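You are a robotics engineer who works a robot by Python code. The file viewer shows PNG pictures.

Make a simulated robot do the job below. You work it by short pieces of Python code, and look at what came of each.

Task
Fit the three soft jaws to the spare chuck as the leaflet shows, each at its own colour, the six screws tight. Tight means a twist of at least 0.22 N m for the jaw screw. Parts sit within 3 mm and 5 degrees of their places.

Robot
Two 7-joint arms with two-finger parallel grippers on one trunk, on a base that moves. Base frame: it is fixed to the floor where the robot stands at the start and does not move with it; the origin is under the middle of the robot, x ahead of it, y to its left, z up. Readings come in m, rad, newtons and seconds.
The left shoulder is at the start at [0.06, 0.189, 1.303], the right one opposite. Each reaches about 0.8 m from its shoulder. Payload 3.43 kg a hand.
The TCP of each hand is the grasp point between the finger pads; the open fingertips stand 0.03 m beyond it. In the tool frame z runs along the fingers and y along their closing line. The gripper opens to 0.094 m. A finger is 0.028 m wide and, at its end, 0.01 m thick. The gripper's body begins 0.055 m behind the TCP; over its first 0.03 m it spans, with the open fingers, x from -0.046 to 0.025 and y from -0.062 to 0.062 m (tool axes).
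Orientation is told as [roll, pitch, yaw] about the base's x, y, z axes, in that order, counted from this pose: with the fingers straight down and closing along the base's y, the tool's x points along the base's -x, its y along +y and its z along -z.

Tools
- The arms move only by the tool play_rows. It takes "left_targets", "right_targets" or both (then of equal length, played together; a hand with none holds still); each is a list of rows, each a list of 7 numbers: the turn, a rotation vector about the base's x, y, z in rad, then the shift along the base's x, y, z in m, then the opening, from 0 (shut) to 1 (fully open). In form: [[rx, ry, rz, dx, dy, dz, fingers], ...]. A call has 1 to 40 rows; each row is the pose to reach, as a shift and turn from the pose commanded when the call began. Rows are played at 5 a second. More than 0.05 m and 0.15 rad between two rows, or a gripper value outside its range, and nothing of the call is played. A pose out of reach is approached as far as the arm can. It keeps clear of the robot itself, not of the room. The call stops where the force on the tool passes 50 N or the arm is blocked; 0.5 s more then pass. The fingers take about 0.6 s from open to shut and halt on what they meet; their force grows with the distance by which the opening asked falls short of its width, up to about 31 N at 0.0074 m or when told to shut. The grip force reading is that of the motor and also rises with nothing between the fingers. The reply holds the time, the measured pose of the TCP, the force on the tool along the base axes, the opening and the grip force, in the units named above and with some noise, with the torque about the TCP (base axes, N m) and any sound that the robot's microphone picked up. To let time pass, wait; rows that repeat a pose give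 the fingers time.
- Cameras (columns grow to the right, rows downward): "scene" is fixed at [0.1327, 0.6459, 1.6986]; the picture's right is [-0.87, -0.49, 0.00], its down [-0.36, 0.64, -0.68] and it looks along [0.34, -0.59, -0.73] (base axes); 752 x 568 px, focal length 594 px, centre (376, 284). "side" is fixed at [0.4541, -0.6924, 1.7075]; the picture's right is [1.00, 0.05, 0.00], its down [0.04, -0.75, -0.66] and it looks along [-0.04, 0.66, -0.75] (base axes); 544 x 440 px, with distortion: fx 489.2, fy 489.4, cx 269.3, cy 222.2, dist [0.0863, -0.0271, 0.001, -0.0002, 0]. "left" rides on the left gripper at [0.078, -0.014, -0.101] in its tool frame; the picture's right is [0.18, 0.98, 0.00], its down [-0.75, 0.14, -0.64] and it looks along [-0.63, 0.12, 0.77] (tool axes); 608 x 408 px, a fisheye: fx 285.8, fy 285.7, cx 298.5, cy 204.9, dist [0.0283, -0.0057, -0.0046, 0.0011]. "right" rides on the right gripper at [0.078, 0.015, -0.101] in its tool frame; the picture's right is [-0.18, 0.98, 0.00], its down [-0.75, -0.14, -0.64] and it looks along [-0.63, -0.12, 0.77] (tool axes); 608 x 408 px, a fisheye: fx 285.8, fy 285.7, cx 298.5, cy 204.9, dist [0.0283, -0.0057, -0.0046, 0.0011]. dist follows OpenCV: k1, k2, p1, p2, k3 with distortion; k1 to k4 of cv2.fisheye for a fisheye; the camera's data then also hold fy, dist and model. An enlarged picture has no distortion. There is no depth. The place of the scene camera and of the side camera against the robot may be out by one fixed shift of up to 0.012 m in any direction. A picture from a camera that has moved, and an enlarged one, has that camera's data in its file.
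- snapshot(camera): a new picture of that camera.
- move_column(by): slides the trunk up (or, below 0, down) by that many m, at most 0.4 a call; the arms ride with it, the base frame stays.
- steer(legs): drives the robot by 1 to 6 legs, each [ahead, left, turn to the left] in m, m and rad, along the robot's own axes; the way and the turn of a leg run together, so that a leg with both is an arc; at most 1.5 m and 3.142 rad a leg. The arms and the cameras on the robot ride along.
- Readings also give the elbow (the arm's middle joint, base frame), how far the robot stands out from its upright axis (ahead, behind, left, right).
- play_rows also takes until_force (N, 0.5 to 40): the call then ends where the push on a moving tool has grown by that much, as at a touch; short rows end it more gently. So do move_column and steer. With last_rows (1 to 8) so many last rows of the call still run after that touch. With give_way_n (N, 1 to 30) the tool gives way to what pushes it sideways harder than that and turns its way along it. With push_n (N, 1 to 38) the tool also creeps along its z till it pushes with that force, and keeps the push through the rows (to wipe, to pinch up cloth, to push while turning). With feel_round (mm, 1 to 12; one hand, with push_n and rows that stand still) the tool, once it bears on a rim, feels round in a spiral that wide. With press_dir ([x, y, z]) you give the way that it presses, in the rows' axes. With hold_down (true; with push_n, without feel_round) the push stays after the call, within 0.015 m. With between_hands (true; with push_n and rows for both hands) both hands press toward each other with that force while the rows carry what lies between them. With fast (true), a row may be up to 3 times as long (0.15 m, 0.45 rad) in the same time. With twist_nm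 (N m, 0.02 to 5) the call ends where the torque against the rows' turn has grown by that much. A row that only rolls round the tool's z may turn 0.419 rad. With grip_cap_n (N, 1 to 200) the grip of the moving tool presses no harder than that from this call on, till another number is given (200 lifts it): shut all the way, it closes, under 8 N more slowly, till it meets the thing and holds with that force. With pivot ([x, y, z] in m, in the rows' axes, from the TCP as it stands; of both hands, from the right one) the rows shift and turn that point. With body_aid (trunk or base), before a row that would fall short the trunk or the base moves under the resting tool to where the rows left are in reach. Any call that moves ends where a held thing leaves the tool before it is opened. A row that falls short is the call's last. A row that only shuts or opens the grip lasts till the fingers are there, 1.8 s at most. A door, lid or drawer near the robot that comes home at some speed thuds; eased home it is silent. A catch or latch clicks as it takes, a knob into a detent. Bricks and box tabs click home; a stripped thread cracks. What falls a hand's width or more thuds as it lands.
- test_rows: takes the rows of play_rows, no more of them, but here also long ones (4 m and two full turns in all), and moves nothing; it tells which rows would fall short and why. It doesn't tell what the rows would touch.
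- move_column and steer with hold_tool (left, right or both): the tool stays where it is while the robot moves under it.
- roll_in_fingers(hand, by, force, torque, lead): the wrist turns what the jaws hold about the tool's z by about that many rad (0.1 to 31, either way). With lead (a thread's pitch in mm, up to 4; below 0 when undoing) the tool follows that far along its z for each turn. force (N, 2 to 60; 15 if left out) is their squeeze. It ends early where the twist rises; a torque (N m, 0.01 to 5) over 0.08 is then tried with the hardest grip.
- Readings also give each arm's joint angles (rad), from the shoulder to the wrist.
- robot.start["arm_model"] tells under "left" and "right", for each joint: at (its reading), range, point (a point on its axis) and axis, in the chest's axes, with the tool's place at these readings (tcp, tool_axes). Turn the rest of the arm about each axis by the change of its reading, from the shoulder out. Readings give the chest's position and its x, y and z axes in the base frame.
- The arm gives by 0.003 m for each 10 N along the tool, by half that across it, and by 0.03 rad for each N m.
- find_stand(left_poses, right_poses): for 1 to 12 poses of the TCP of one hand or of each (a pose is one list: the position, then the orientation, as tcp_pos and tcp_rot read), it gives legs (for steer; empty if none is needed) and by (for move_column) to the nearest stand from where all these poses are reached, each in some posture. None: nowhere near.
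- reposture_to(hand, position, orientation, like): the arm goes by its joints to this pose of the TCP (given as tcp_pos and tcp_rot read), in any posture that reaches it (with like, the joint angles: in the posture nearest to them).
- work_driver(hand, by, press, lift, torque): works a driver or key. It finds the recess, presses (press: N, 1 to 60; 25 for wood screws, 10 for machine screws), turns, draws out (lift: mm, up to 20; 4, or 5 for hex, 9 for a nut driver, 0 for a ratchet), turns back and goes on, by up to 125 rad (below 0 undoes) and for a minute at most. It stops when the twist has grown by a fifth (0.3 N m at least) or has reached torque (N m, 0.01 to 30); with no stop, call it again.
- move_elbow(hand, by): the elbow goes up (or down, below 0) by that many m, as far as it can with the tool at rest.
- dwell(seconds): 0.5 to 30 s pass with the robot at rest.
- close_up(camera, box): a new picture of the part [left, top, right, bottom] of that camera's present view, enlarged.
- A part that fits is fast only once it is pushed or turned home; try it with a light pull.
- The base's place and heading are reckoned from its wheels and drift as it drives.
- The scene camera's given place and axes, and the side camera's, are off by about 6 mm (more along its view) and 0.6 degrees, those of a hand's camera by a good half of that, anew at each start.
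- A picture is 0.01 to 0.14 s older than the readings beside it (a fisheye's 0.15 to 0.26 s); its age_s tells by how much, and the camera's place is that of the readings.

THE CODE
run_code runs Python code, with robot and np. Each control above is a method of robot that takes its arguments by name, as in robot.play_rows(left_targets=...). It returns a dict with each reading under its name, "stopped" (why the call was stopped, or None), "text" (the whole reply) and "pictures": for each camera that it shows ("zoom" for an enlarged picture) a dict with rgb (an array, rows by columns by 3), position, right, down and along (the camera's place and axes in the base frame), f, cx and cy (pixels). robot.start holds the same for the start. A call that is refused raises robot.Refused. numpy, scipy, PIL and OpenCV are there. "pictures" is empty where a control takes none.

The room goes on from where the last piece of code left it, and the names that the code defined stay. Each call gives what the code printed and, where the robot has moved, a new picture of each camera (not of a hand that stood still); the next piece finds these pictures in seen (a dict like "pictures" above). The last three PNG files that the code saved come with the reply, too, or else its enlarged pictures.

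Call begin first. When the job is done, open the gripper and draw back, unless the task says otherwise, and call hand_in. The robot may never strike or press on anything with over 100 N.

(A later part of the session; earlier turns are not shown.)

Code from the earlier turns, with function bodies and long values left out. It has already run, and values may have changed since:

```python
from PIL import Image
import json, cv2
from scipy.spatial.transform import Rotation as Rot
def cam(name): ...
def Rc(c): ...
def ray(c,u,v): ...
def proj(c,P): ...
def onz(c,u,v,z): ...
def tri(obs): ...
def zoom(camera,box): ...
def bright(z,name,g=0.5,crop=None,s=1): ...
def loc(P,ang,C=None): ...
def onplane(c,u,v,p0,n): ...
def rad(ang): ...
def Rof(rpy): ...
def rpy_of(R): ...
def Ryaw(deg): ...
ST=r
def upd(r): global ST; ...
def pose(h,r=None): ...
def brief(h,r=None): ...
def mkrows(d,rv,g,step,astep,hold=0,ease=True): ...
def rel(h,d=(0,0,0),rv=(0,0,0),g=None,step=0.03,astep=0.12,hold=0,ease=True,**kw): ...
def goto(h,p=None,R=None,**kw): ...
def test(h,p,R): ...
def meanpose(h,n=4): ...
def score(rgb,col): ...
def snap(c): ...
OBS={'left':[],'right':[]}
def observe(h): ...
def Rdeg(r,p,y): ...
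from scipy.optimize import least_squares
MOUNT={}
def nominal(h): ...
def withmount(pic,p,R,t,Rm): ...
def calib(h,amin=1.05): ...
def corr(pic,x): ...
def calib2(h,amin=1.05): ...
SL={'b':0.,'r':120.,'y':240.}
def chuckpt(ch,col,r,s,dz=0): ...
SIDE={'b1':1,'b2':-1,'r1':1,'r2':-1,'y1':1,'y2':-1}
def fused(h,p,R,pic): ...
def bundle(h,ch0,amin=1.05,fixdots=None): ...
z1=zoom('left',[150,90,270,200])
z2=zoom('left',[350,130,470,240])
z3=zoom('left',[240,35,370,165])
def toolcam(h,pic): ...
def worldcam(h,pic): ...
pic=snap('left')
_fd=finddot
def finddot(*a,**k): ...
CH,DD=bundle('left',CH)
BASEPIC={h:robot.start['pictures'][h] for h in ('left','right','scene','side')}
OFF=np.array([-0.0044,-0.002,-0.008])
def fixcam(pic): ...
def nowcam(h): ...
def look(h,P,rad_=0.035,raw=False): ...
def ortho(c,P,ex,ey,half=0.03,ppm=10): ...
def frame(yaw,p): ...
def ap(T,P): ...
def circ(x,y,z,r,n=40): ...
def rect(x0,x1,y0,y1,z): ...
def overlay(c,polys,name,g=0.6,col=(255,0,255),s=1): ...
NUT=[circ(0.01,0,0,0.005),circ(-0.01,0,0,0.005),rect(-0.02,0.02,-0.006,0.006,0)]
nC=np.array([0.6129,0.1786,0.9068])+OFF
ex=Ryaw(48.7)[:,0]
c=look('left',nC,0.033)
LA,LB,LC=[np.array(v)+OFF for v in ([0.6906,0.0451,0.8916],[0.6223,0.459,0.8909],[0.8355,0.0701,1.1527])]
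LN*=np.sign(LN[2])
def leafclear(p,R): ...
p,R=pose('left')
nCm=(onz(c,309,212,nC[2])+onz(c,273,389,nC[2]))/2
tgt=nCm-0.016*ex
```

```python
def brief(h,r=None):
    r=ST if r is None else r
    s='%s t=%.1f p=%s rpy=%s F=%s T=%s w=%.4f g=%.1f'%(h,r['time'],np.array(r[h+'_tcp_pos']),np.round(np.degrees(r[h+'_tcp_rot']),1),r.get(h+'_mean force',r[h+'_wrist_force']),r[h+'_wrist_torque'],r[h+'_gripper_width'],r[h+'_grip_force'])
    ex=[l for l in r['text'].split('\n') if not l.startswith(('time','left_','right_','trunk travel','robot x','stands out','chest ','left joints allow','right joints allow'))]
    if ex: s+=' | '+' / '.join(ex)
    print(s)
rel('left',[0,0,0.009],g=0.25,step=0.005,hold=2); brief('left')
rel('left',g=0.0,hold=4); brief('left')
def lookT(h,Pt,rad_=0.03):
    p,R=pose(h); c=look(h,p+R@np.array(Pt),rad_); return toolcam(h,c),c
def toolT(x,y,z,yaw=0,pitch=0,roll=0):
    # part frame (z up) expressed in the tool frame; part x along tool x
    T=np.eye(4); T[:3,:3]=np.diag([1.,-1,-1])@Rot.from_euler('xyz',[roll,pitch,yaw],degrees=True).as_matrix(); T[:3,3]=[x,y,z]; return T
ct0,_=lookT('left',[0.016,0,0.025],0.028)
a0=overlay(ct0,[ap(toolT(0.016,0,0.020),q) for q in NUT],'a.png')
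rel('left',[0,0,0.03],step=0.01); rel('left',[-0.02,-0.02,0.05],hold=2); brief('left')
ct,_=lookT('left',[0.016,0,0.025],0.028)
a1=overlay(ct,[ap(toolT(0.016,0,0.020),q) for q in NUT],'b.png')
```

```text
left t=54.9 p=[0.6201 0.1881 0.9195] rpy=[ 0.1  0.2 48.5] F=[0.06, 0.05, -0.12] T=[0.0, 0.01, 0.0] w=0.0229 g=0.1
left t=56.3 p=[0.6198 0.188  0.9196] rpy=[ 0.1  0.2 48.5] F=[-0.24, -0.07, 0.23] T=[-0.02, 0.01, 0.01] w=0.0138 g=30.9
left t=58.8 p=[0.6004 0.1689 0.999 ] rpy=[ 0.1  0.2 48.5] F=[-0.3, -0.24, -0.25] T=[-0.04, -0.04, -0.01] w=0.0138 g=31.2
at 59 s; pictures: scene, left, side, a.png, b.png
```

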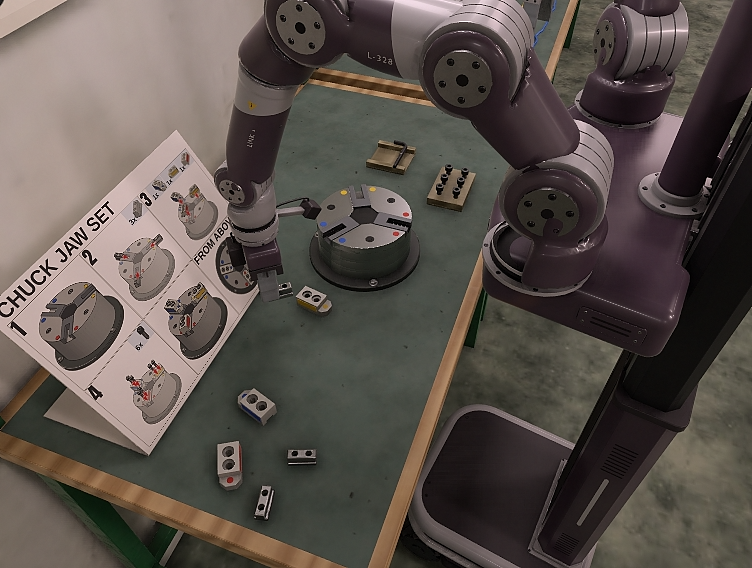

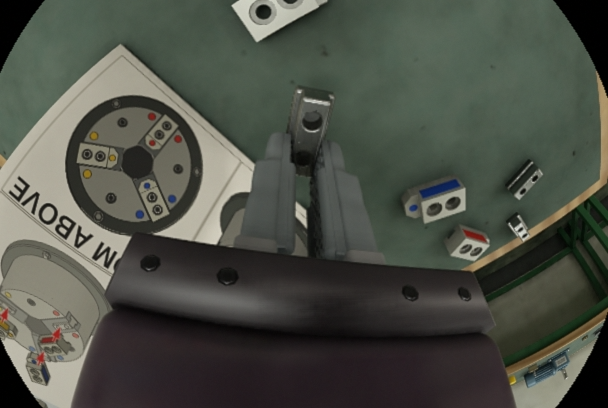

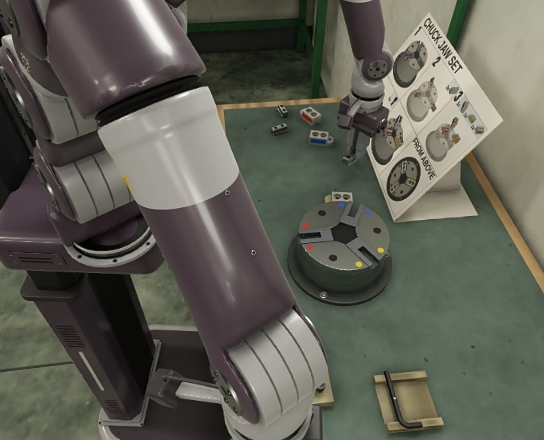

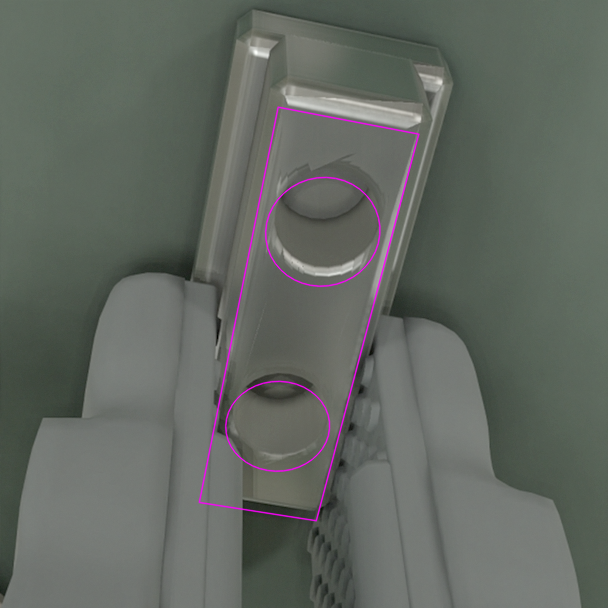

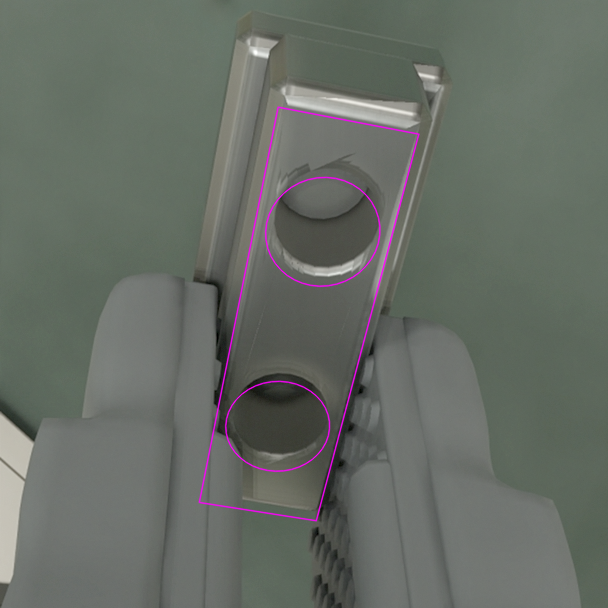

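```python
for uv in [(310,0)]: pass
for uv in [(327,218),(280,415)]: print(onz(ct,*uv,0.0205)*1000)
for uv in [(254,11),(437,47),(252,38),(441,66)]: print(onplane(ct,*uv,[0.0378,0,0],[1,0,0])*1000)
RD,SD=DD
def locate(h,cols='bry',verbose=True,ch0=None):
    ch0=CH if ch0 is None else ch0
    upd(robot.dwell(seconds=0.5)); p,R=pose(h); M=MOUNT[h]
    pic=withmount(snap(h),p,R,M['t'],M['R']); obs=[]
    for k in SIDE:
        if k[0] not in cols: continue
        P=chuckpt(ch0,k[0],RD,SD*SIDE[k]); f=finddot(pic,P,k[0],rdot=0.006)
        if f is None or f[1]<0.85: continue
        u,v=f[0]; w=30
        z=zoom(h,[max(0,u-w),max(0,v-w),min(608,u+w),min(408,v+w)]); z=withmount(z,p,R,M['t'],M['R'])
        P2=onz(pic,u,v,ch0[2]); g=finddot(z,P2,k[0],rdot=0.006,win=1.9)
        if g is None or g[1]<0.95: continue
        obs.append((k,z,g[0],g[1]))
    if len(obs)<2: print('too few dots',[o[0] for o in obs]); return None
    def res(x):
        out=[]
        for k,z,uv,a in obs:
            P=chuckpt(x,k[0],RD,SD*SIDE[k]); cc=proj(z,circ(*P,0.006,32)[:-1]).mean(0)
            el=cv2.fitEllipse(proj(z,circ(*P,0.006,32)[:-1]).astype(np.float32))[0] if False else cc
            out+=list((el-uv)*286/z['f']/0.08)
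        out.append((x[3]-CH[3])/0.3)
        return np.array(out)
    s=least_squares(res,ch0,x_scale=[.001,.001,.001,.5])
    if verbose: print('locate',[(o[0],round(float(o[3]),2)) for o in obs],'d mm',(s.x[:3]-CH[:3])*1000,'dyaw',round(s.x[3]-CH[3],2),'res',np.round(np.abs(s.fun).max(),1))
    return s.x
NX,NB=0.0168,0.0393
def slotpose(ch,col,r_tcp,dz):
    return chuckpt(ch,col,r_tcp,0,dz), Ryaw(ch[3]+SL[col])
FLOOR=-0.0132
p,R=slotpose(CH,'b',0.088+0.021+NX+0.005,FLOOR+0.0006+NB); print(p,leafclear(p,R))
goto('left',p+[0,0,0.02],R); goto('left',p,R,step=0.01,hold=2); brief('left')
ch=locate('left')
```

```text
[27.2168  0.1275 20.5   ]
[ 7.0891  0.0148 20.5   ]
[37.8    -8.3303 38.5567]
[37.8     9.0065 38.7042]
[37.8    -8.5247 30.662 ]
[37.8     8.8201 33.2821]
[0.607  0.0499 0.9982] 0.07236548811682798
left t=61.8 p=[0.6077 0.0494 0.9989] rpy=[-0.1 -0.1 69.5] F=[0.32, 0.02, -1.23] T=[0.01, -0.04, 0.0] w=0.0138 g=30.9
locate [('b1', 1.02), ('b2', 1.01)] d mm [ 0.7094 -1.6731  1.1044] dyaw 0.01 res 0.0
at 62 s; pictures: scene, left, side, 102_zoom.png, 103_zoom.png
```

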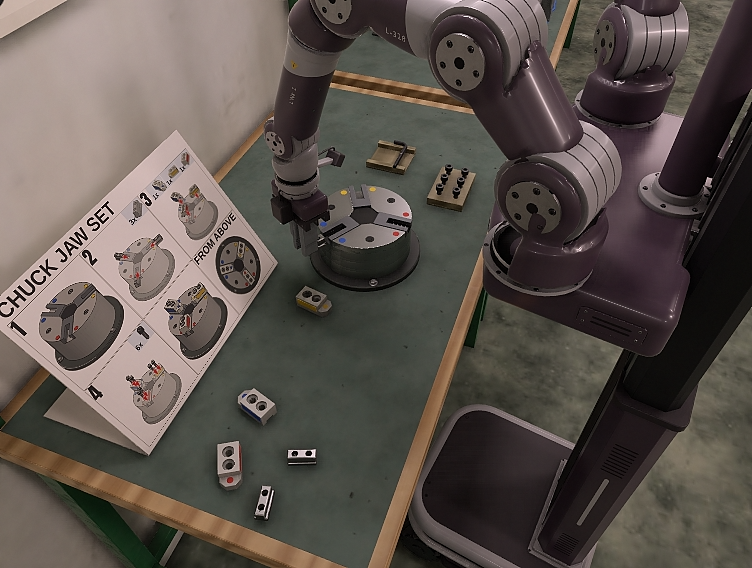

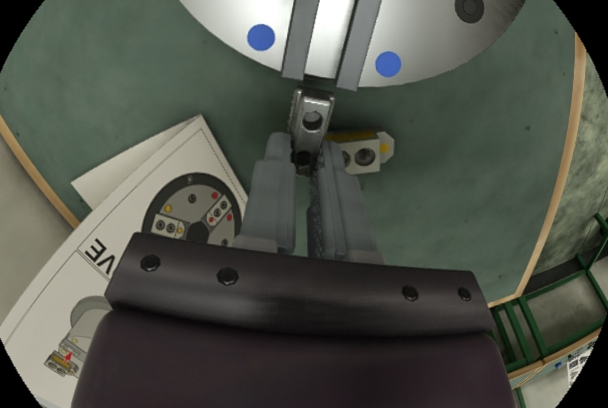

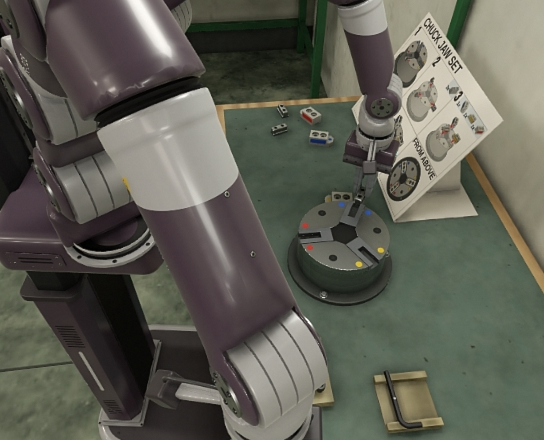

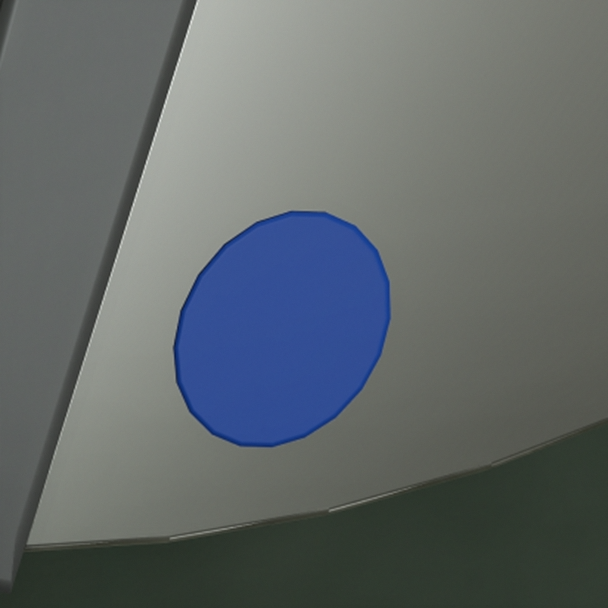

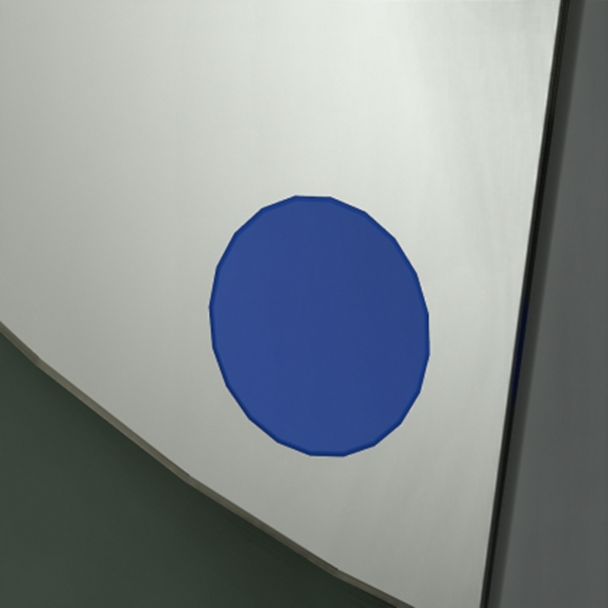

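```python
def slotpolys(ch,col):
    f=lambda pts:np.array([chuckpt(ch,col,*q) for q in pts])
    return [f([(0.088,-0.017,.002),(0.024,-0.017,.002),(0.024,0.017,.002),(0.088,0.017,.002),(0.088,0.00725,.002),(0.046,0.00725,.002),(0.046,-0.00725,.002),(0.088,-0.00725,.002),(0.088,-0.017,.002)])]
def err(h,ch,col,Pt):
    p,R=pose(h); return loc(p+R@np.array(Pt)-[0,0,ch[2]],ch[3]+SL[col],ch[:2])
NX=0.0171; NB=0.0393; NY=0.0001
def align(h,col,r_t,z_t,Pt,n=3,tol=0.2,cols='bry'):
    for i in range(n+1):
        ch=locate(h,cols,verbose=False); e=err(h,ch,col,Pt); p,R=pose(h)
        Rt=Ryaw(ch[3]+SL[col]); rv=Rot.from_matrix(Rt@R.T).as_rotvec()
        print('  r,s,z',np.round(e,2),'rot',np.round(np.degrees(rv),2))
        if i==n or (abs(e[1])<tol and abs(e[2]-z_t*1000)<tol*1.5 and abs(e[0]-r_t*1000)<0.7): break
        d=chuckpt(ch,col,r_t,0,z_t)-(p+R@np.array(Pt))
        rel(h,d,rv if np.linalg.norm(rv)>0.007 else np.zeros(3),step=0.005,hold=1)
    return ch
ch=align('left','b',0.091,FLOOR+0.0006,[NX+0.021,NY,NB])
p,R=pose('left'); M=MOUNT['left']
c=look('left',chuckpt(ch,'b',0.088,0,0),0.026); c=withmount(c,p,R,M['t'],M['R'])
Tw=np.eye(4); Tw[:3,:3]=R; Tw[:3,3]=p
overlay(c,slotpolys(ch,'b')+[ap(Tw@toolT(NX,NY,0.0205),q) for q in NUT],'a.png')
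c=look('scene',chuckpt(ch,'b',0.095,0,-0.005),0.04); overlay(c,[],'b.png',0.5)
```

```text
r,s,z [ 93.93   0.46 -13.19] rot [-0.09  0.09  0.08]
  r,s,z [ 91.24   0.39 -12.06] rot [-0.09  0.09  0.09]
  r,s,z [ 91.41  -0.13 -13.04] rot [-0.09  0.09  0.1 ]
  r,s,z [ 90.96  -0.61 -11.92] rot [-0.09  0.09  0.12]
at 66 s; pictures: scene, left, side, a.png, b.png
```

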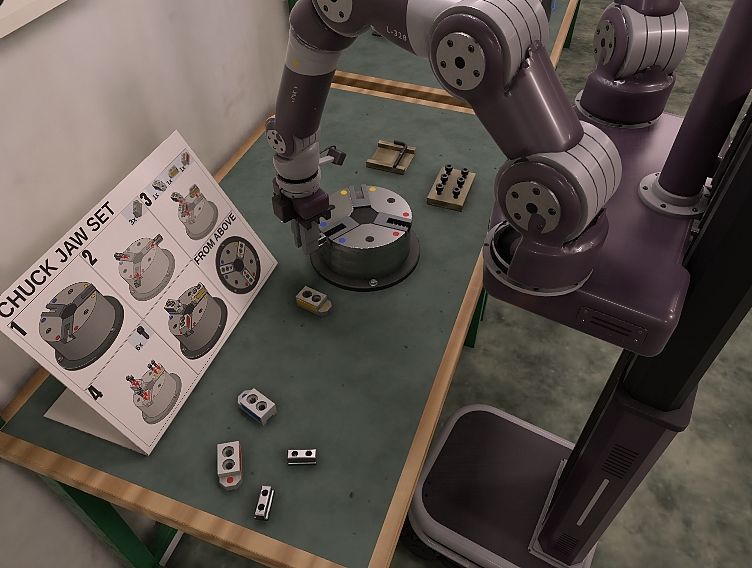

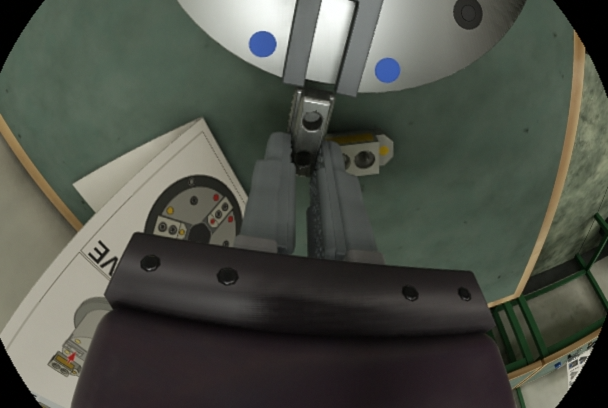

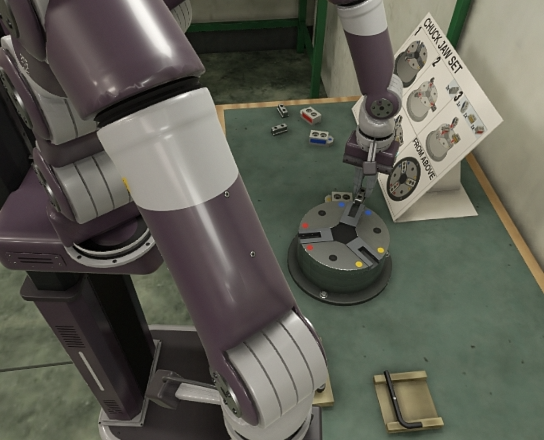

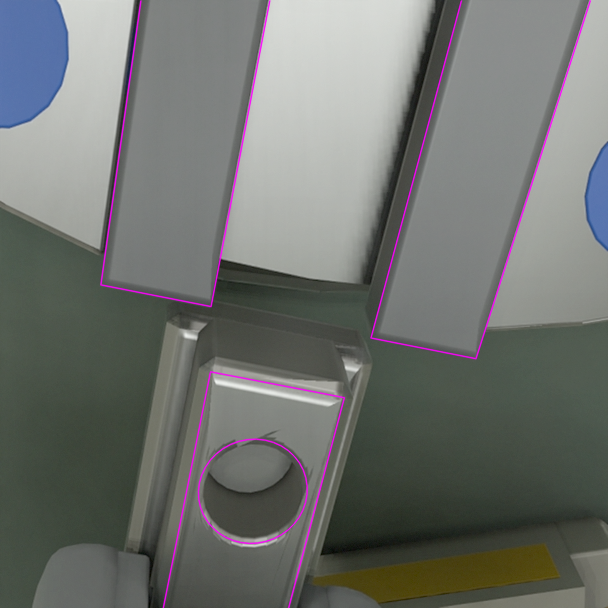

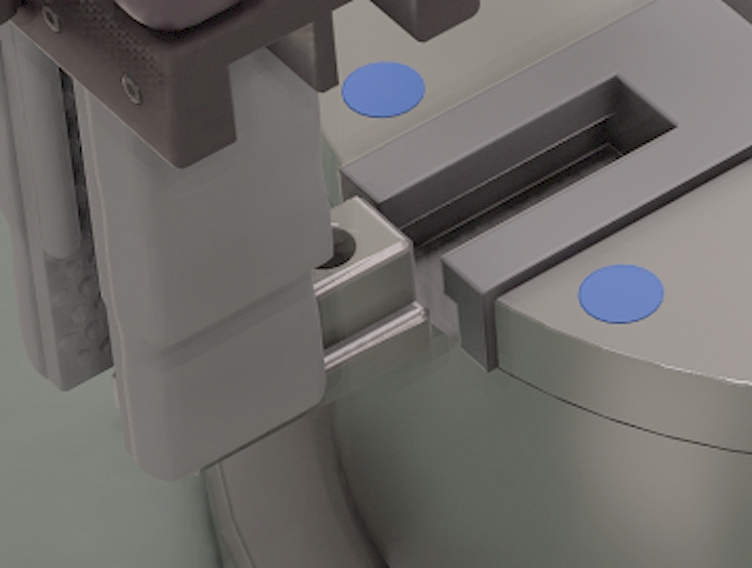

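```python
def align(h,col,r_t,z_t,Pt,n=4,tol=0.35,cols='bry',gain=0.6):
    for i in range(n+1):
        ch=locate(h,cols,verbose=False); e=err(h,ch,col,Pt); p,R=pose(h)
        Rt=Ryaw(ch[3]+SL[col]); rv=Rot.from_matrix(Rt@R.T).as_rotvec()
        print('  r,s,z',np.round(e,2),'rot',np.round(np.degrees(rv),2))
        if i==n or (abs(e[1])<tol and abs(e[2]-z_t*1000)<tol and abs(e[0]-r_t*1000)<1.0): break
        d=chuckpt(ch,col,r_t,0,z_t)-(p+R@np.array(Pt))
        d=np.where(np.abs(d)>0.0012,d-np.sign(d)*0.0003,d*gain)
        rel(h,d,rv if np.linalg.norm(rv)>0.007 else np.zeros(3),step=0.005,hold=1)
    return ch
TIP=[NX+0.021,NY,NB]
ch=align('left','b',0.091,FLOOR+0.0006,TIP)
inw=-rad(ch[3])
r=rel('left',inw*0.008,step=0.001,ease=False,until_force=5,hold=2); brief('left')
ch=locate('left',verbose=False); print(err('left',ch,'b',TIP))
c=look('scene',chuckpt(ch,'b',0.095,0,-0.005),0.04); overlay(c,[],'b.png',0.5)
```

```text
r,s,z [ 90.97  -0.61 -11.92] rot [-0.09  0.09  0.12]
  r,s,z [ 90.96  -0.6  -11.93] rot [-0.09  0.09  0.12]
  r,s,z [ 91.     0.3  -13.05] rot [-0.09  0.09  0.08]
  r,s,z [ 91.16  -0.21 -13.  ] rot [-0.09  0.09  0.1 ]
  r,s,z [ 90.55  -0.13 -12.03] rot [-0.09  0.09  0.09]
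left t=73.1 p=[0.606  0.04   0.9981] rpy=[-0.1 -0.1 69.5] F=[0.01, -0.02, -1.13] T=[0.0, 0.0, 0.01] w=0.0138 g=31.0
[ 82.9116  -0.1226 -12.4793]
at 74 s; pictures: scene, left, side, b.png
```

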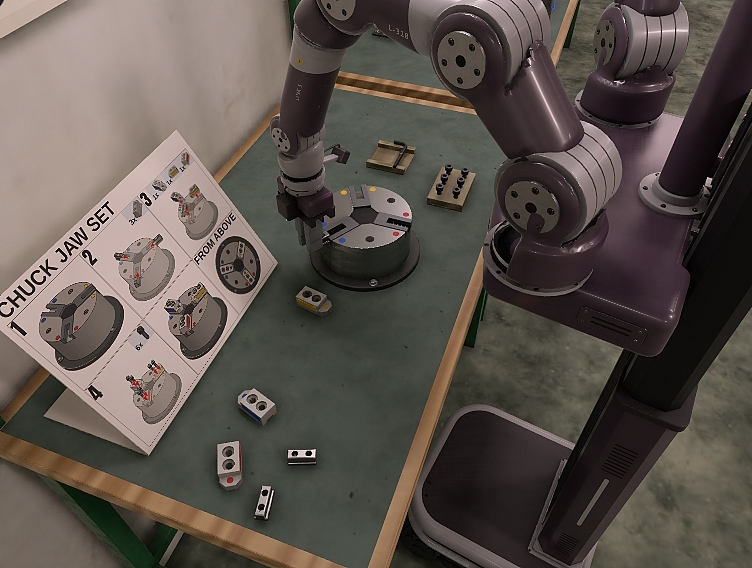

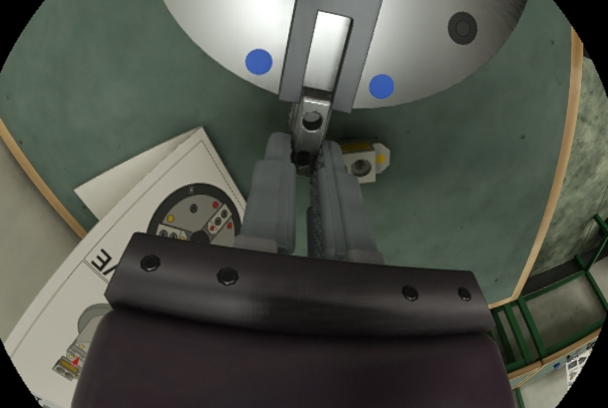

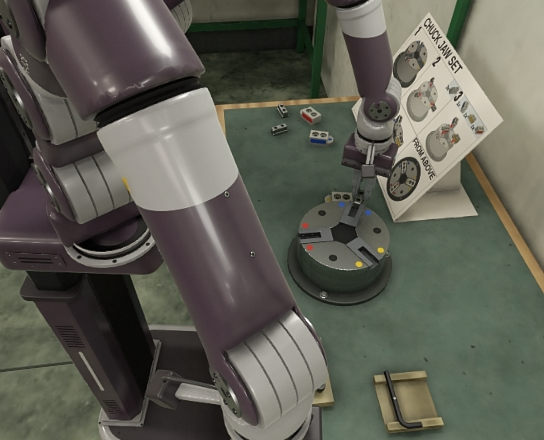

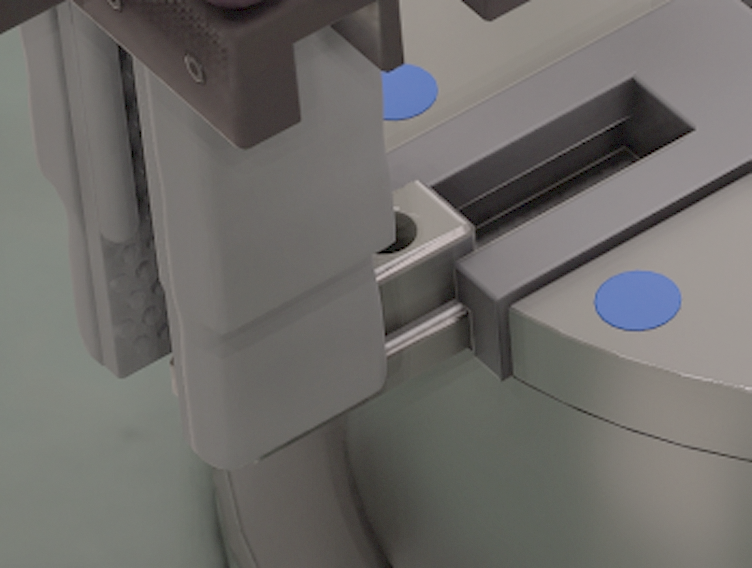

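```python
r=rel('left',inw*0.0175,step=0.0015,ease=False,until_force=5,hold=2); brief('left')
ch=locate('left',verbose=False); print(err('left',ch,'b',TIP))
if not r['stopped']:
    rel('left',g=0.26,hold=2); brief('left')
    rel('left',-inw*0.025,step=0.005,hold=1); brief('left')
c=look('scene',chuckpt(ch,'b',0.095,0,-0.005),0.04); overlay(c,[],'b.png',0.5)
```

```text
left t=76.6 p=[0.5978 0.0239 0.9983] rpy=[ 0.1 -0.2 69.5] F=[-0.11, 1.09, -3.86] T=[0.08, -0.01, -0.05] w=0.0138 g=31.3
[ 66.1317  -0.2957 -12.6832]
left t=78.1 p=[0.5979 0.0233 0.9998] rpy=[ 0.1 -0.2 69.5] F=[-0.45, 0.53, -1.15] T=[0.03, 0.01, -0.01] w=0.0247 g=0.0
left t=79.8 p=[0.6076 0.0465 0.9994] rpy=[ 0.1 -0.2 69.5] F=[0.1, 0.4, 0.9] T=[0.05, -0.01, -0.02] w=0.0247 g=0.0
at 80 s; pictures: scene, left, side, b.png
```

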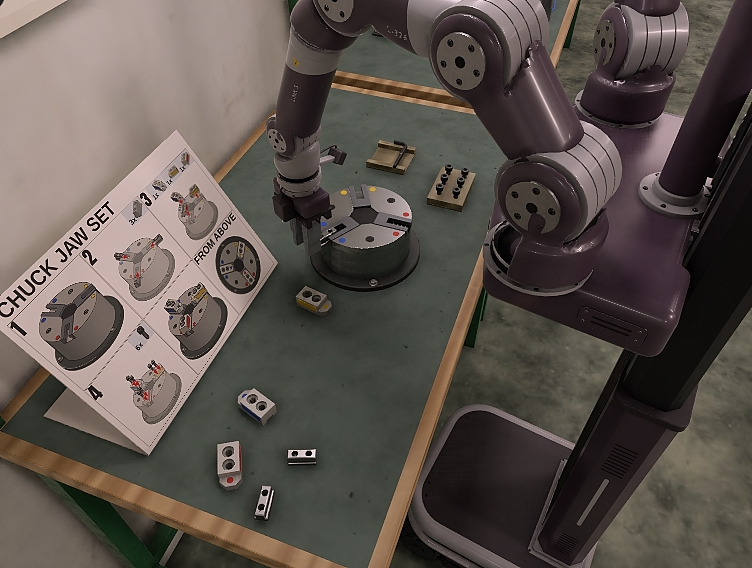

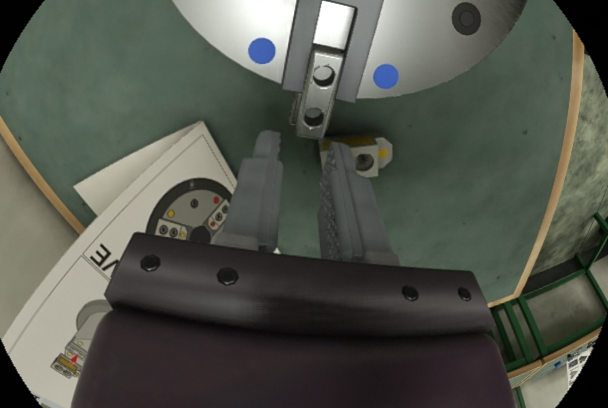

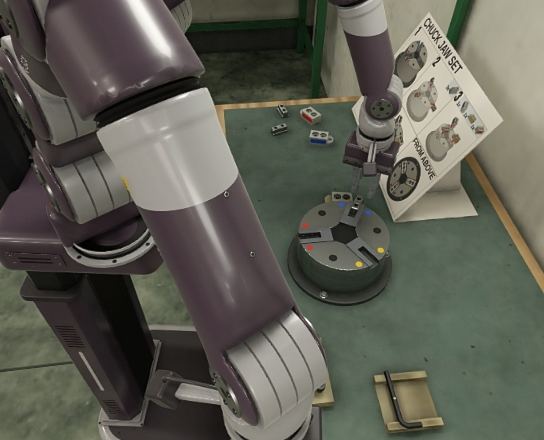

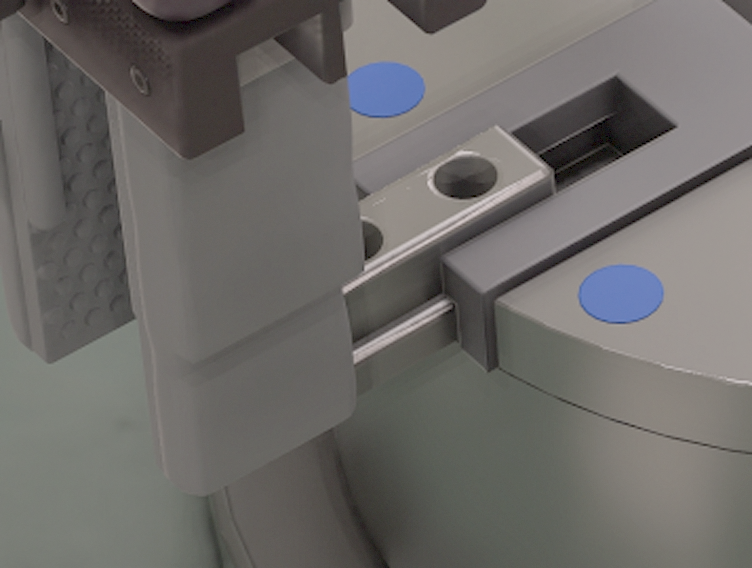

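```python
rel('left',-inw*0.002+[0,0,-0.004],g=0.02,step=0.005,hold=3); brief('left')
r=rel('left',inw*0.032,step=0.0015,ease=False,until_force=6); brief('left')
ch=locate('left',verbose=False); print(err('left',ch,'b',[0.014,0,0.03]))
rel('left',-inw*0.006,step=0.003); rel('left',[0,0,0.03],g=0.5,step=0.015,hold=1)
ch=locate('left'); p,R=pose('left')
def lookR(h,P,rad_):
    c=look(h,P,rad_); p,R=pose(h); M=MOUNT[h]; return withmount(c,p,R,M['t'],M['R'])
c=lookR('left',chuckpt(ch,'b',0.067,0,0.005),0.032)
overlay(c,slotpolys(ch,'b')+[ap(frame(ch[3],chuckpt(ch,'b',0.067,0,0.0056)),q) for q in NUT],'a.png')
c=look('scene',chuckpt(ch,'b',0.075,0,-0.005),0.04); overlay(c,[],'b.png',0.5)
```

```text
left t=80.7 p=[0.6075 0.0483 0.9952] rpy=[ 0.1 -0.2 69.6] F=[-0.04, -0.08, -0.04] T=[0.0, -0.02, 0.0] w=0.0012 g=0.0
left t=85.7 p=[0.5972 0.0222 0.9948] rpy=[ 0.1 -0.3 69.5] F=[0.8, 2.1, -0.4] T=[0.05, -0.04, -0.02] w=0.0012 g=0.0 | stopped in row 22 (left hand): the force on the tool changed by as much as was asked; the commanded pose now lies on the row's line, as far along as the tool got
[88.6647  0.2544 -6.9677]
locate [('b1', 1.0), ('b2', 0.99)] d mm [-0.8547 -0.8633 -0.1495] dyaw -0.07 res 0.2
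at 88 s; pictures: scene, left, side, a.png, b.png
```

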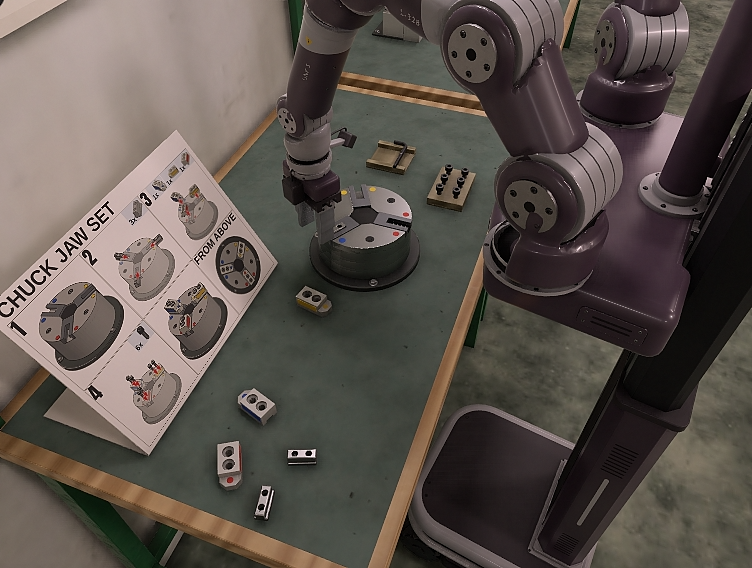

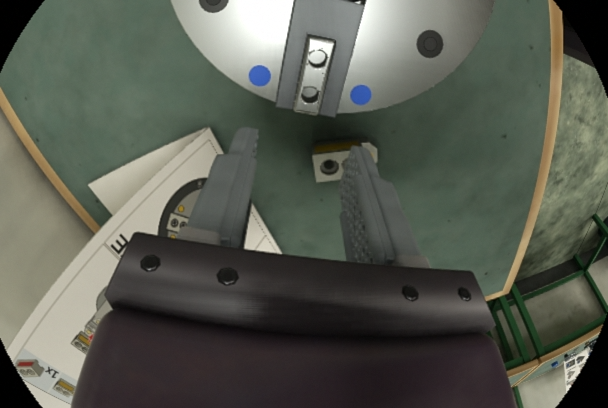

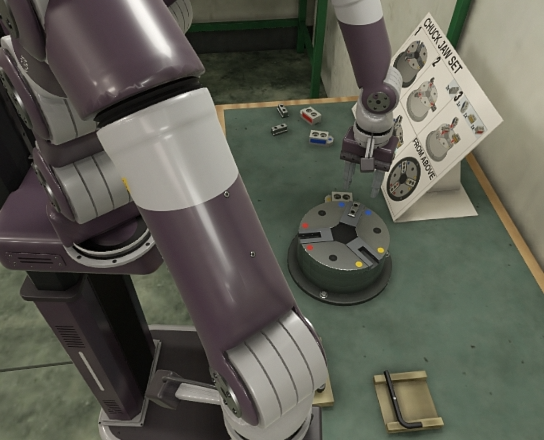

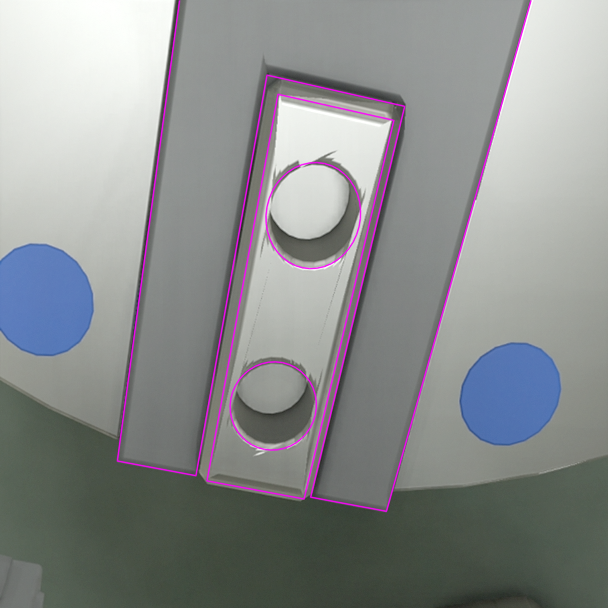

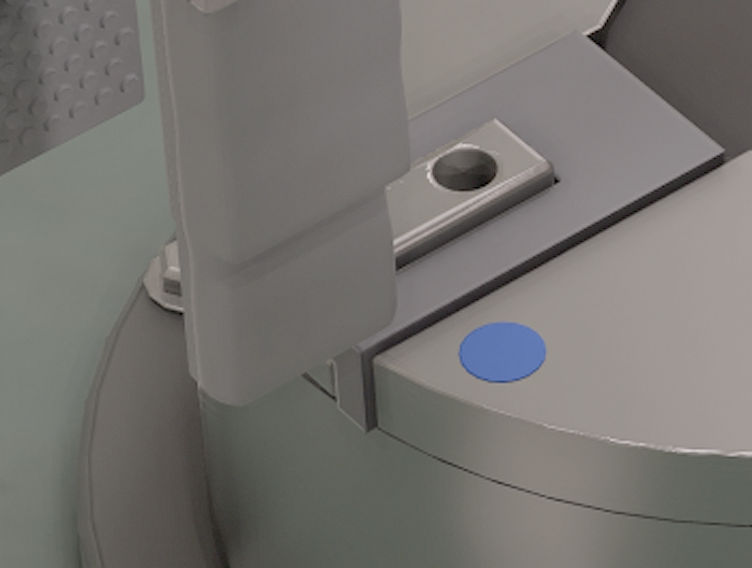

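```python
def pick_nut(n,yaw):
    R=Ryaw(yaw); tgt=n-0.016*R[:,0]
    print('leaf',leafclear(np.r_[tgt[:2],0.919],R))
    goto('left',np.r_[tgt[:2],1.03],R,g=0.4,step=0.04,astep=0.14)
    goto('left',np.r_[tgt[:2],0.955],R,hold=1)
    c=look('left',n,0.033); overlay(c,[ap(frame(yaw,n),q) for q in NUT],'a.png')
    return tgt,R
nA=np.array([0.4238,0.3509,0.9068])+OFF; nB=np.array([0.4307,0.4331,0.9068])+OFF
rel('left',[-0.03,0.03,0.03])
tgt,R=pick_nut(nA,29.9); brief('left')
for col in 'yr':
    p,R_=slotpose(CH,col,0.135,0.027); print(col,p); print(robot.find_stand(left_poses=[[*p,*rpy_of(R_)]])['text'])
```

```text
leaf 0.15219560286070688
left t=94.1 p=[0.4324 0.3573 0.9545] rpy=[ 0.1  0.  29.9] F=[-1.0, -0.5, -0.4] T=[0.0, 0.01, 0.0] w=0.0380 g=0.0
y [ 0.6473 -0.1768  0.9985]
legs: [[0.075, 0.0, 0.0]]
by: 0.0
r [ 0.4282 -0.0952  0.9985]
legs: []
by: 0.0
at 94 s; pictures: scene, left, side, a.png
```

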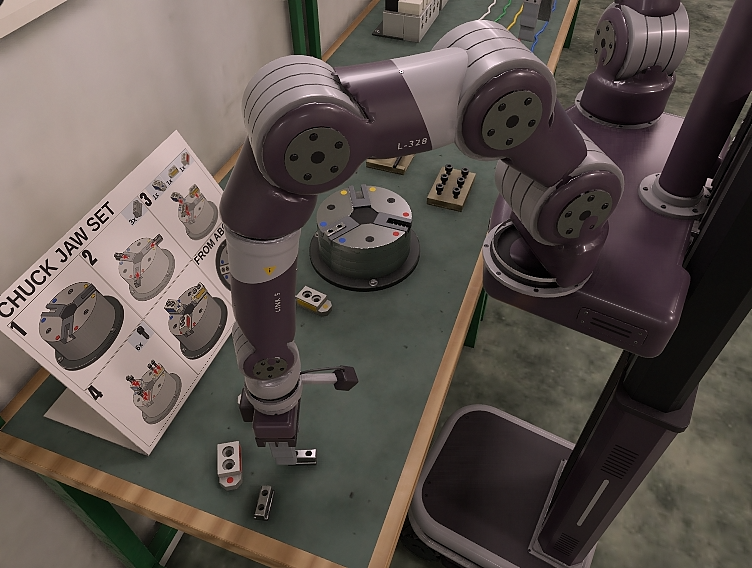

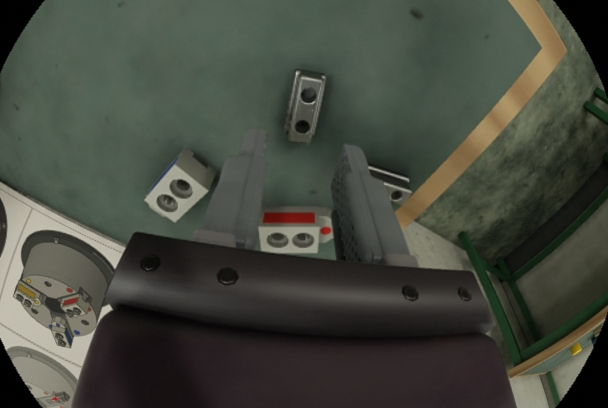

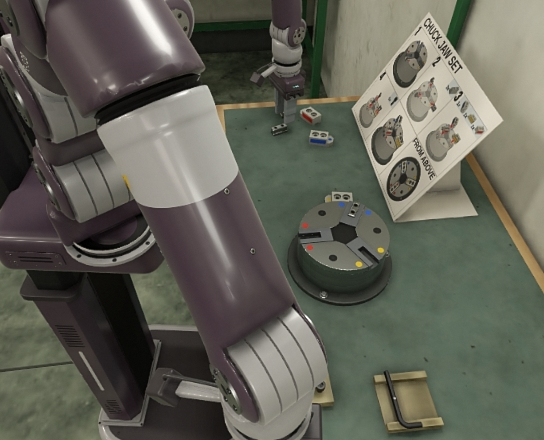

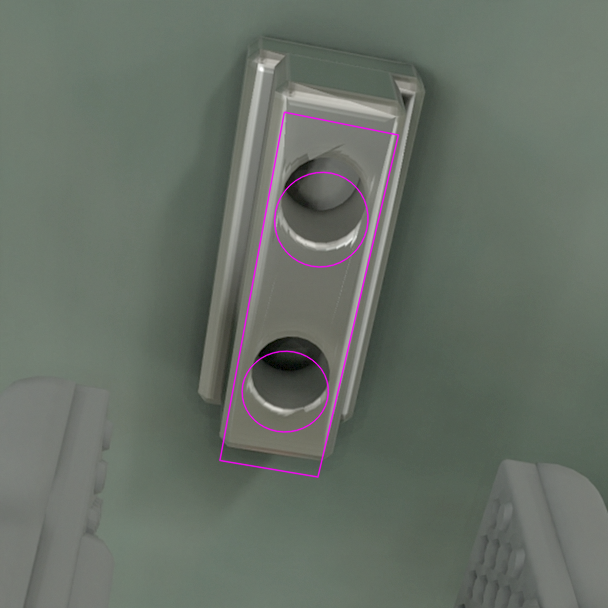

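```python
def grab_nut(tgt,R):
    goto('left',np.r_[tgt[:2],0.916],R,step=0.02,hold=1)
    r=rel('left',[0,0,-0.011],step=0.001,ease=False,until_force=3); brief('left')
    rel('left',[0,0,0.009],g=0.25,step=0.005,hold=2)
    rel('left',g=0.0,hold=3); brief('left')
    rel('left',[0,0,0.03],step=0.01); rel('left',[0,0,0.10],step=0.04,hold=2); brief('left')
    ct,_=lookT('left',[0.016,0,0.025],0.028)
    overlay(ct,[ap(toolT(0.0171,0.0001,0.0205),q) for q in NUT],'b.png'); return ct
ct=grab_nut(tgt+0.002*R[:,0],R)
p,R_=slotpose(CH,'y',0.131,0.027); test('left',p,R_)
```

```text
left t=97.3 p=[0.4334 0.355  0.9105] rpy=[ 0.2 -0.1 30. ] F=[-0.3, 0.4, -0.1] T=[0.03, -0.05, 0.01] w=0.0380 g=0.1 | stopped in row 10 (left hand): the force on the tool changed by as much as was asked; the commanded pose now lies on the row's line, as far along as the tool got
left t=99.4 p=[0.4322 0.3556 0.9188] rpy=[-0.2  0.2 29.9] F=[0.04, 0.02, 0.12] T=[0.06, -0.03, -0.02] w=0.0136 g=30.8
left t=102.3 p=[0.433  0.3536 1.0497] rpy=[-0.2  0.2 29.9] F=[0.13, -0.44, -0.12] T=[-0.01, 0.0, -0.01] w=0.0136 g=30.7
every row is in reach
at 102 s; pictures: scene, left, side, b.png
```

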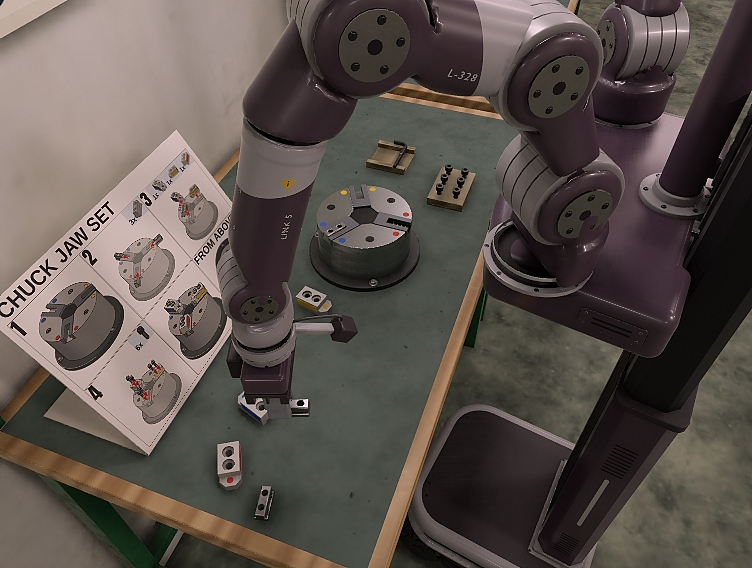

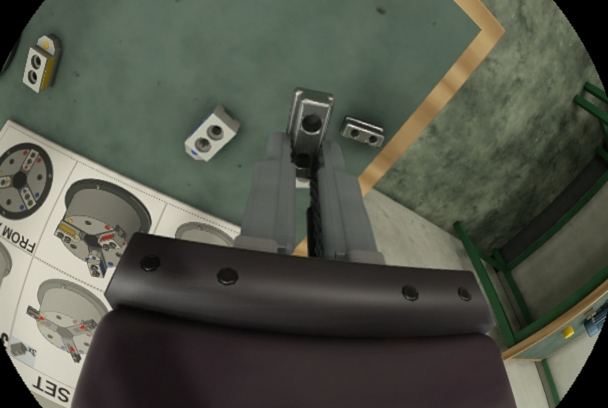

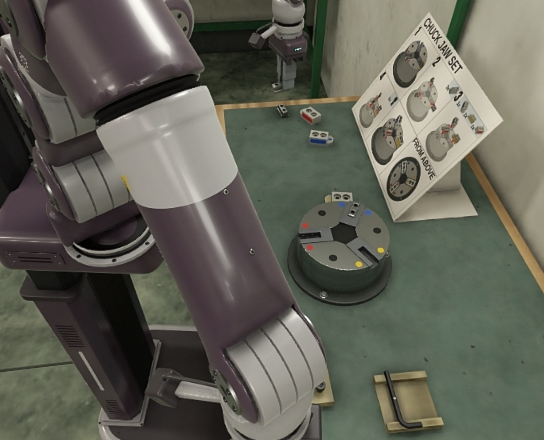

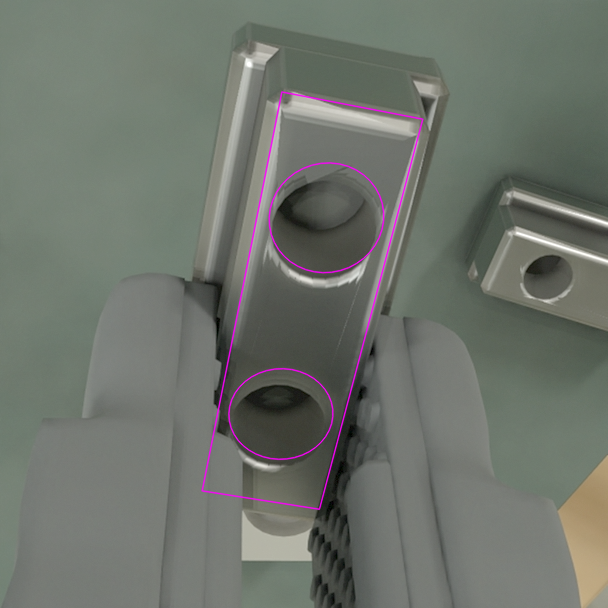

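```python
def start_nut(col,NX,NB):
    TIP=[NX+0.021,0.0001,NB]
    p,R=slotpose(CH,col,0.088+0.021+NX+0.005,FLOOR+0.0006+NB)
    goto('left',np.r_[p[:2],1.05],R,step=0.04,astep=0.14); brief('left')
    goto('left',p,R,step=0.015,hold=2); brief('left')
    ch=align('left',col,0.091,FLOOR+0.0005,TIP,tol=0.45)
    inw=-rad(ch[3]+SL[col])
    r=rel('left',inw*0.008,step=0.001,ease=False,until_force=5,hold=2); brief('left')
    ch=locate('left',verbose=False); e=err('left',ch,col,TIP); print(e)
    c=look('side',chuckpt(ch,col,0.095,0,-0.005),0.04); overlay(c,[],'b.png',0.5)
    return r,e,inw,TIP
r,e,inw,TIP=start_nut('y',0.0161,0.0390)
```

```text
left t=106.3 p=[ 0.6429 -0.1741  1.0506] rpy=[  0.   -0.2 -50.4] F=[-0.5, 0.7, -0.3] T=[-0.02, 0.0, -0.02] w=0.0136 g=31.0
left t=108.8 p=[ 0.6448 -0.1722  0.9958] rpy=[  0.   -0.2 -50.4] F=[0.16, -0.09, -0.98] T=[-0.03, -0.05, -0.01] w=0.0136 g=31.0
  r,s,z [ 91.97   0.73 -13.74] rot [-0.34 -0.13 -0.17]
  r,s,z [ 92.12   0.66 -12.45] rot [-0.34 -0.13 -0.14]
  r,s,z [ 91.14   0.06 -13.06] rot [-0.34 -0.13 -0.17]
left t=113.4 p=[ 0.6384 -0.1636  0.9971] rpy=[  0.    0.3 -50.1] F=[0.23, -0.28, 0.08] T=[-0.03, 0.03, -0.02] w=0.0136 g=31.0
[ 82.2303   0.4165 -13.5957]
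at 114 s; pictures: scene, left, side, b.png
```

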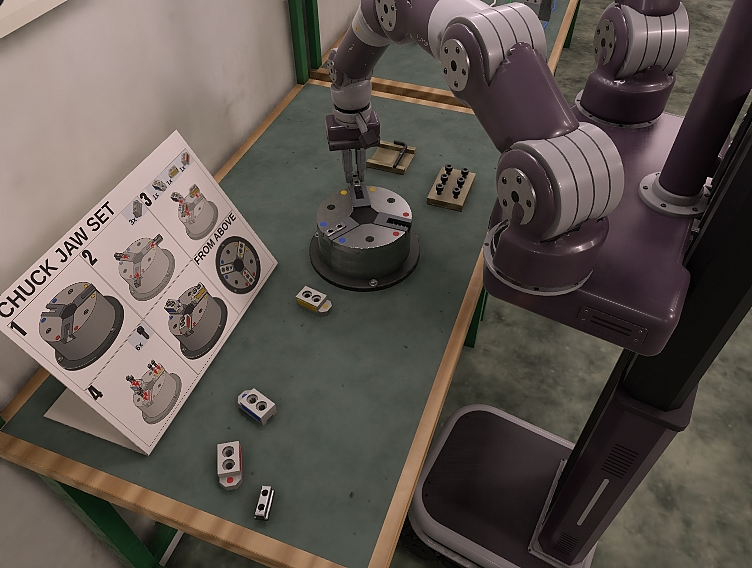

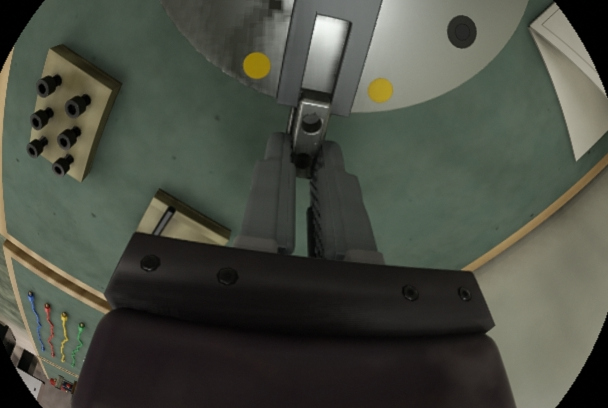

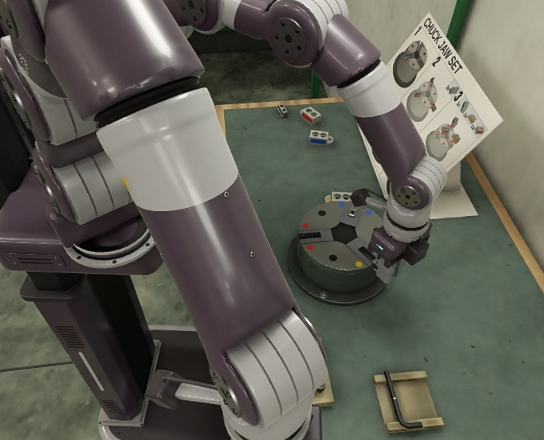

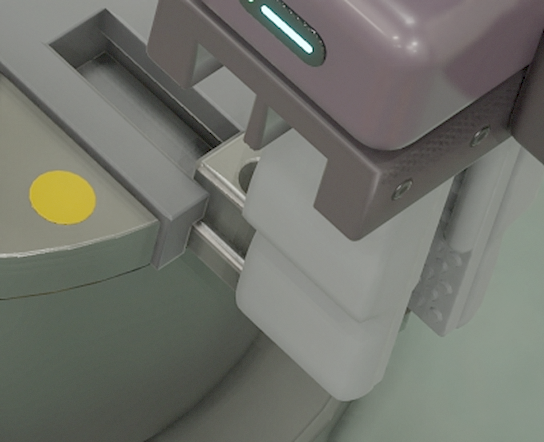

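```python
def finish_nut(col,e,inw,TIP):
    d=(e[0]/1000+TIP[0]-0.0145)-0.089
    r=rel('left',inw*d,step=0.0015,ease=False,until_force=6,hold=2); brief('left')
    ch=locate('left',verbose=False); e=err('left',ch,col,TIP); print(e)
    if e[0]>69: print('not far enough'); return
    rel('left',g=0.26,hold=2)
    rel('left',-inw*0.026,step=0.005,hold=1); brief('left')
    ch=locate('left',verbose=False); e2=err('left',ch,col,[0.0145,0,0.03]); print('finger edge',e2)
    if e2[0]<e[0]+42+2.5: print('too close'); return
    rel('left',[0,0,-0.004],g=0.02,step=0.005,hold=3)
    r=rel('left',inw*0.032,step=0.0015,ease=False,until_force=6); brief('left')
    ch=locate('left',verbose=False); print(err('left',ch,col,[0.014,0,0.03]))
    rel('left',-inw*0.006,step=0.003); rel('left',[0,0,0.03],g=0.5,step=0.015,hold=1)
    ch=locate('left')
    c=lookR('left',chuckpt(ch,col,0.067,0,0.005),0.032)
    overlay(c,slotpolys(ch,col)+[ap(frame(ch[3]+SL[col],chuckpt(ch,col,0.067,0,0.0056)),q) for q in NUT],'a.png')
finish_nut('y',e,inw,TIP)
```

```text
left t=116.8 p=[ 0.6272 -0.1518  0.9967] rpy=[  0.1   0.3 -50.1] F=[0.02, -0.14, -1.07] T=[-0.01, -0.02, 0.0] w=0.0136 g=30.9
[ 66.8267   0.3822 -13.5521]
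left t=120.5 p=[ 0.6436 -0.1729  0.9971] rpy=[ -0.1   0.1 -50.2] F=[0.1, 0.2, -0.3] T=[0.01, -0.01, -0.03] w=0.0245 g=0.0
finger edge [114.8705   0.2496  -4.2949]
left t=127.0 p=[ 0.6275 -0.1504  0.9936] rpy=[  0.2  -0.3 -50.2] F=[1.2, -2.0, 0.6] T=[-0.03, -0.02, 0.03] w=0.0015 g=0.4 | stopped in row 22 (left hand): the force on the tool changed by as much as was asked; the commanded pose now lies on the row's line, as far along as the tool got
[88.6819  0.6478 -8.5316]
locate [('y1', 1.0), ('y2', 0.99)] d mm [ 0.7     0.6737 -0.0604] dyaw 0.07 res 0.2
at 130 s; pictures: scene, left, side, a.png
```

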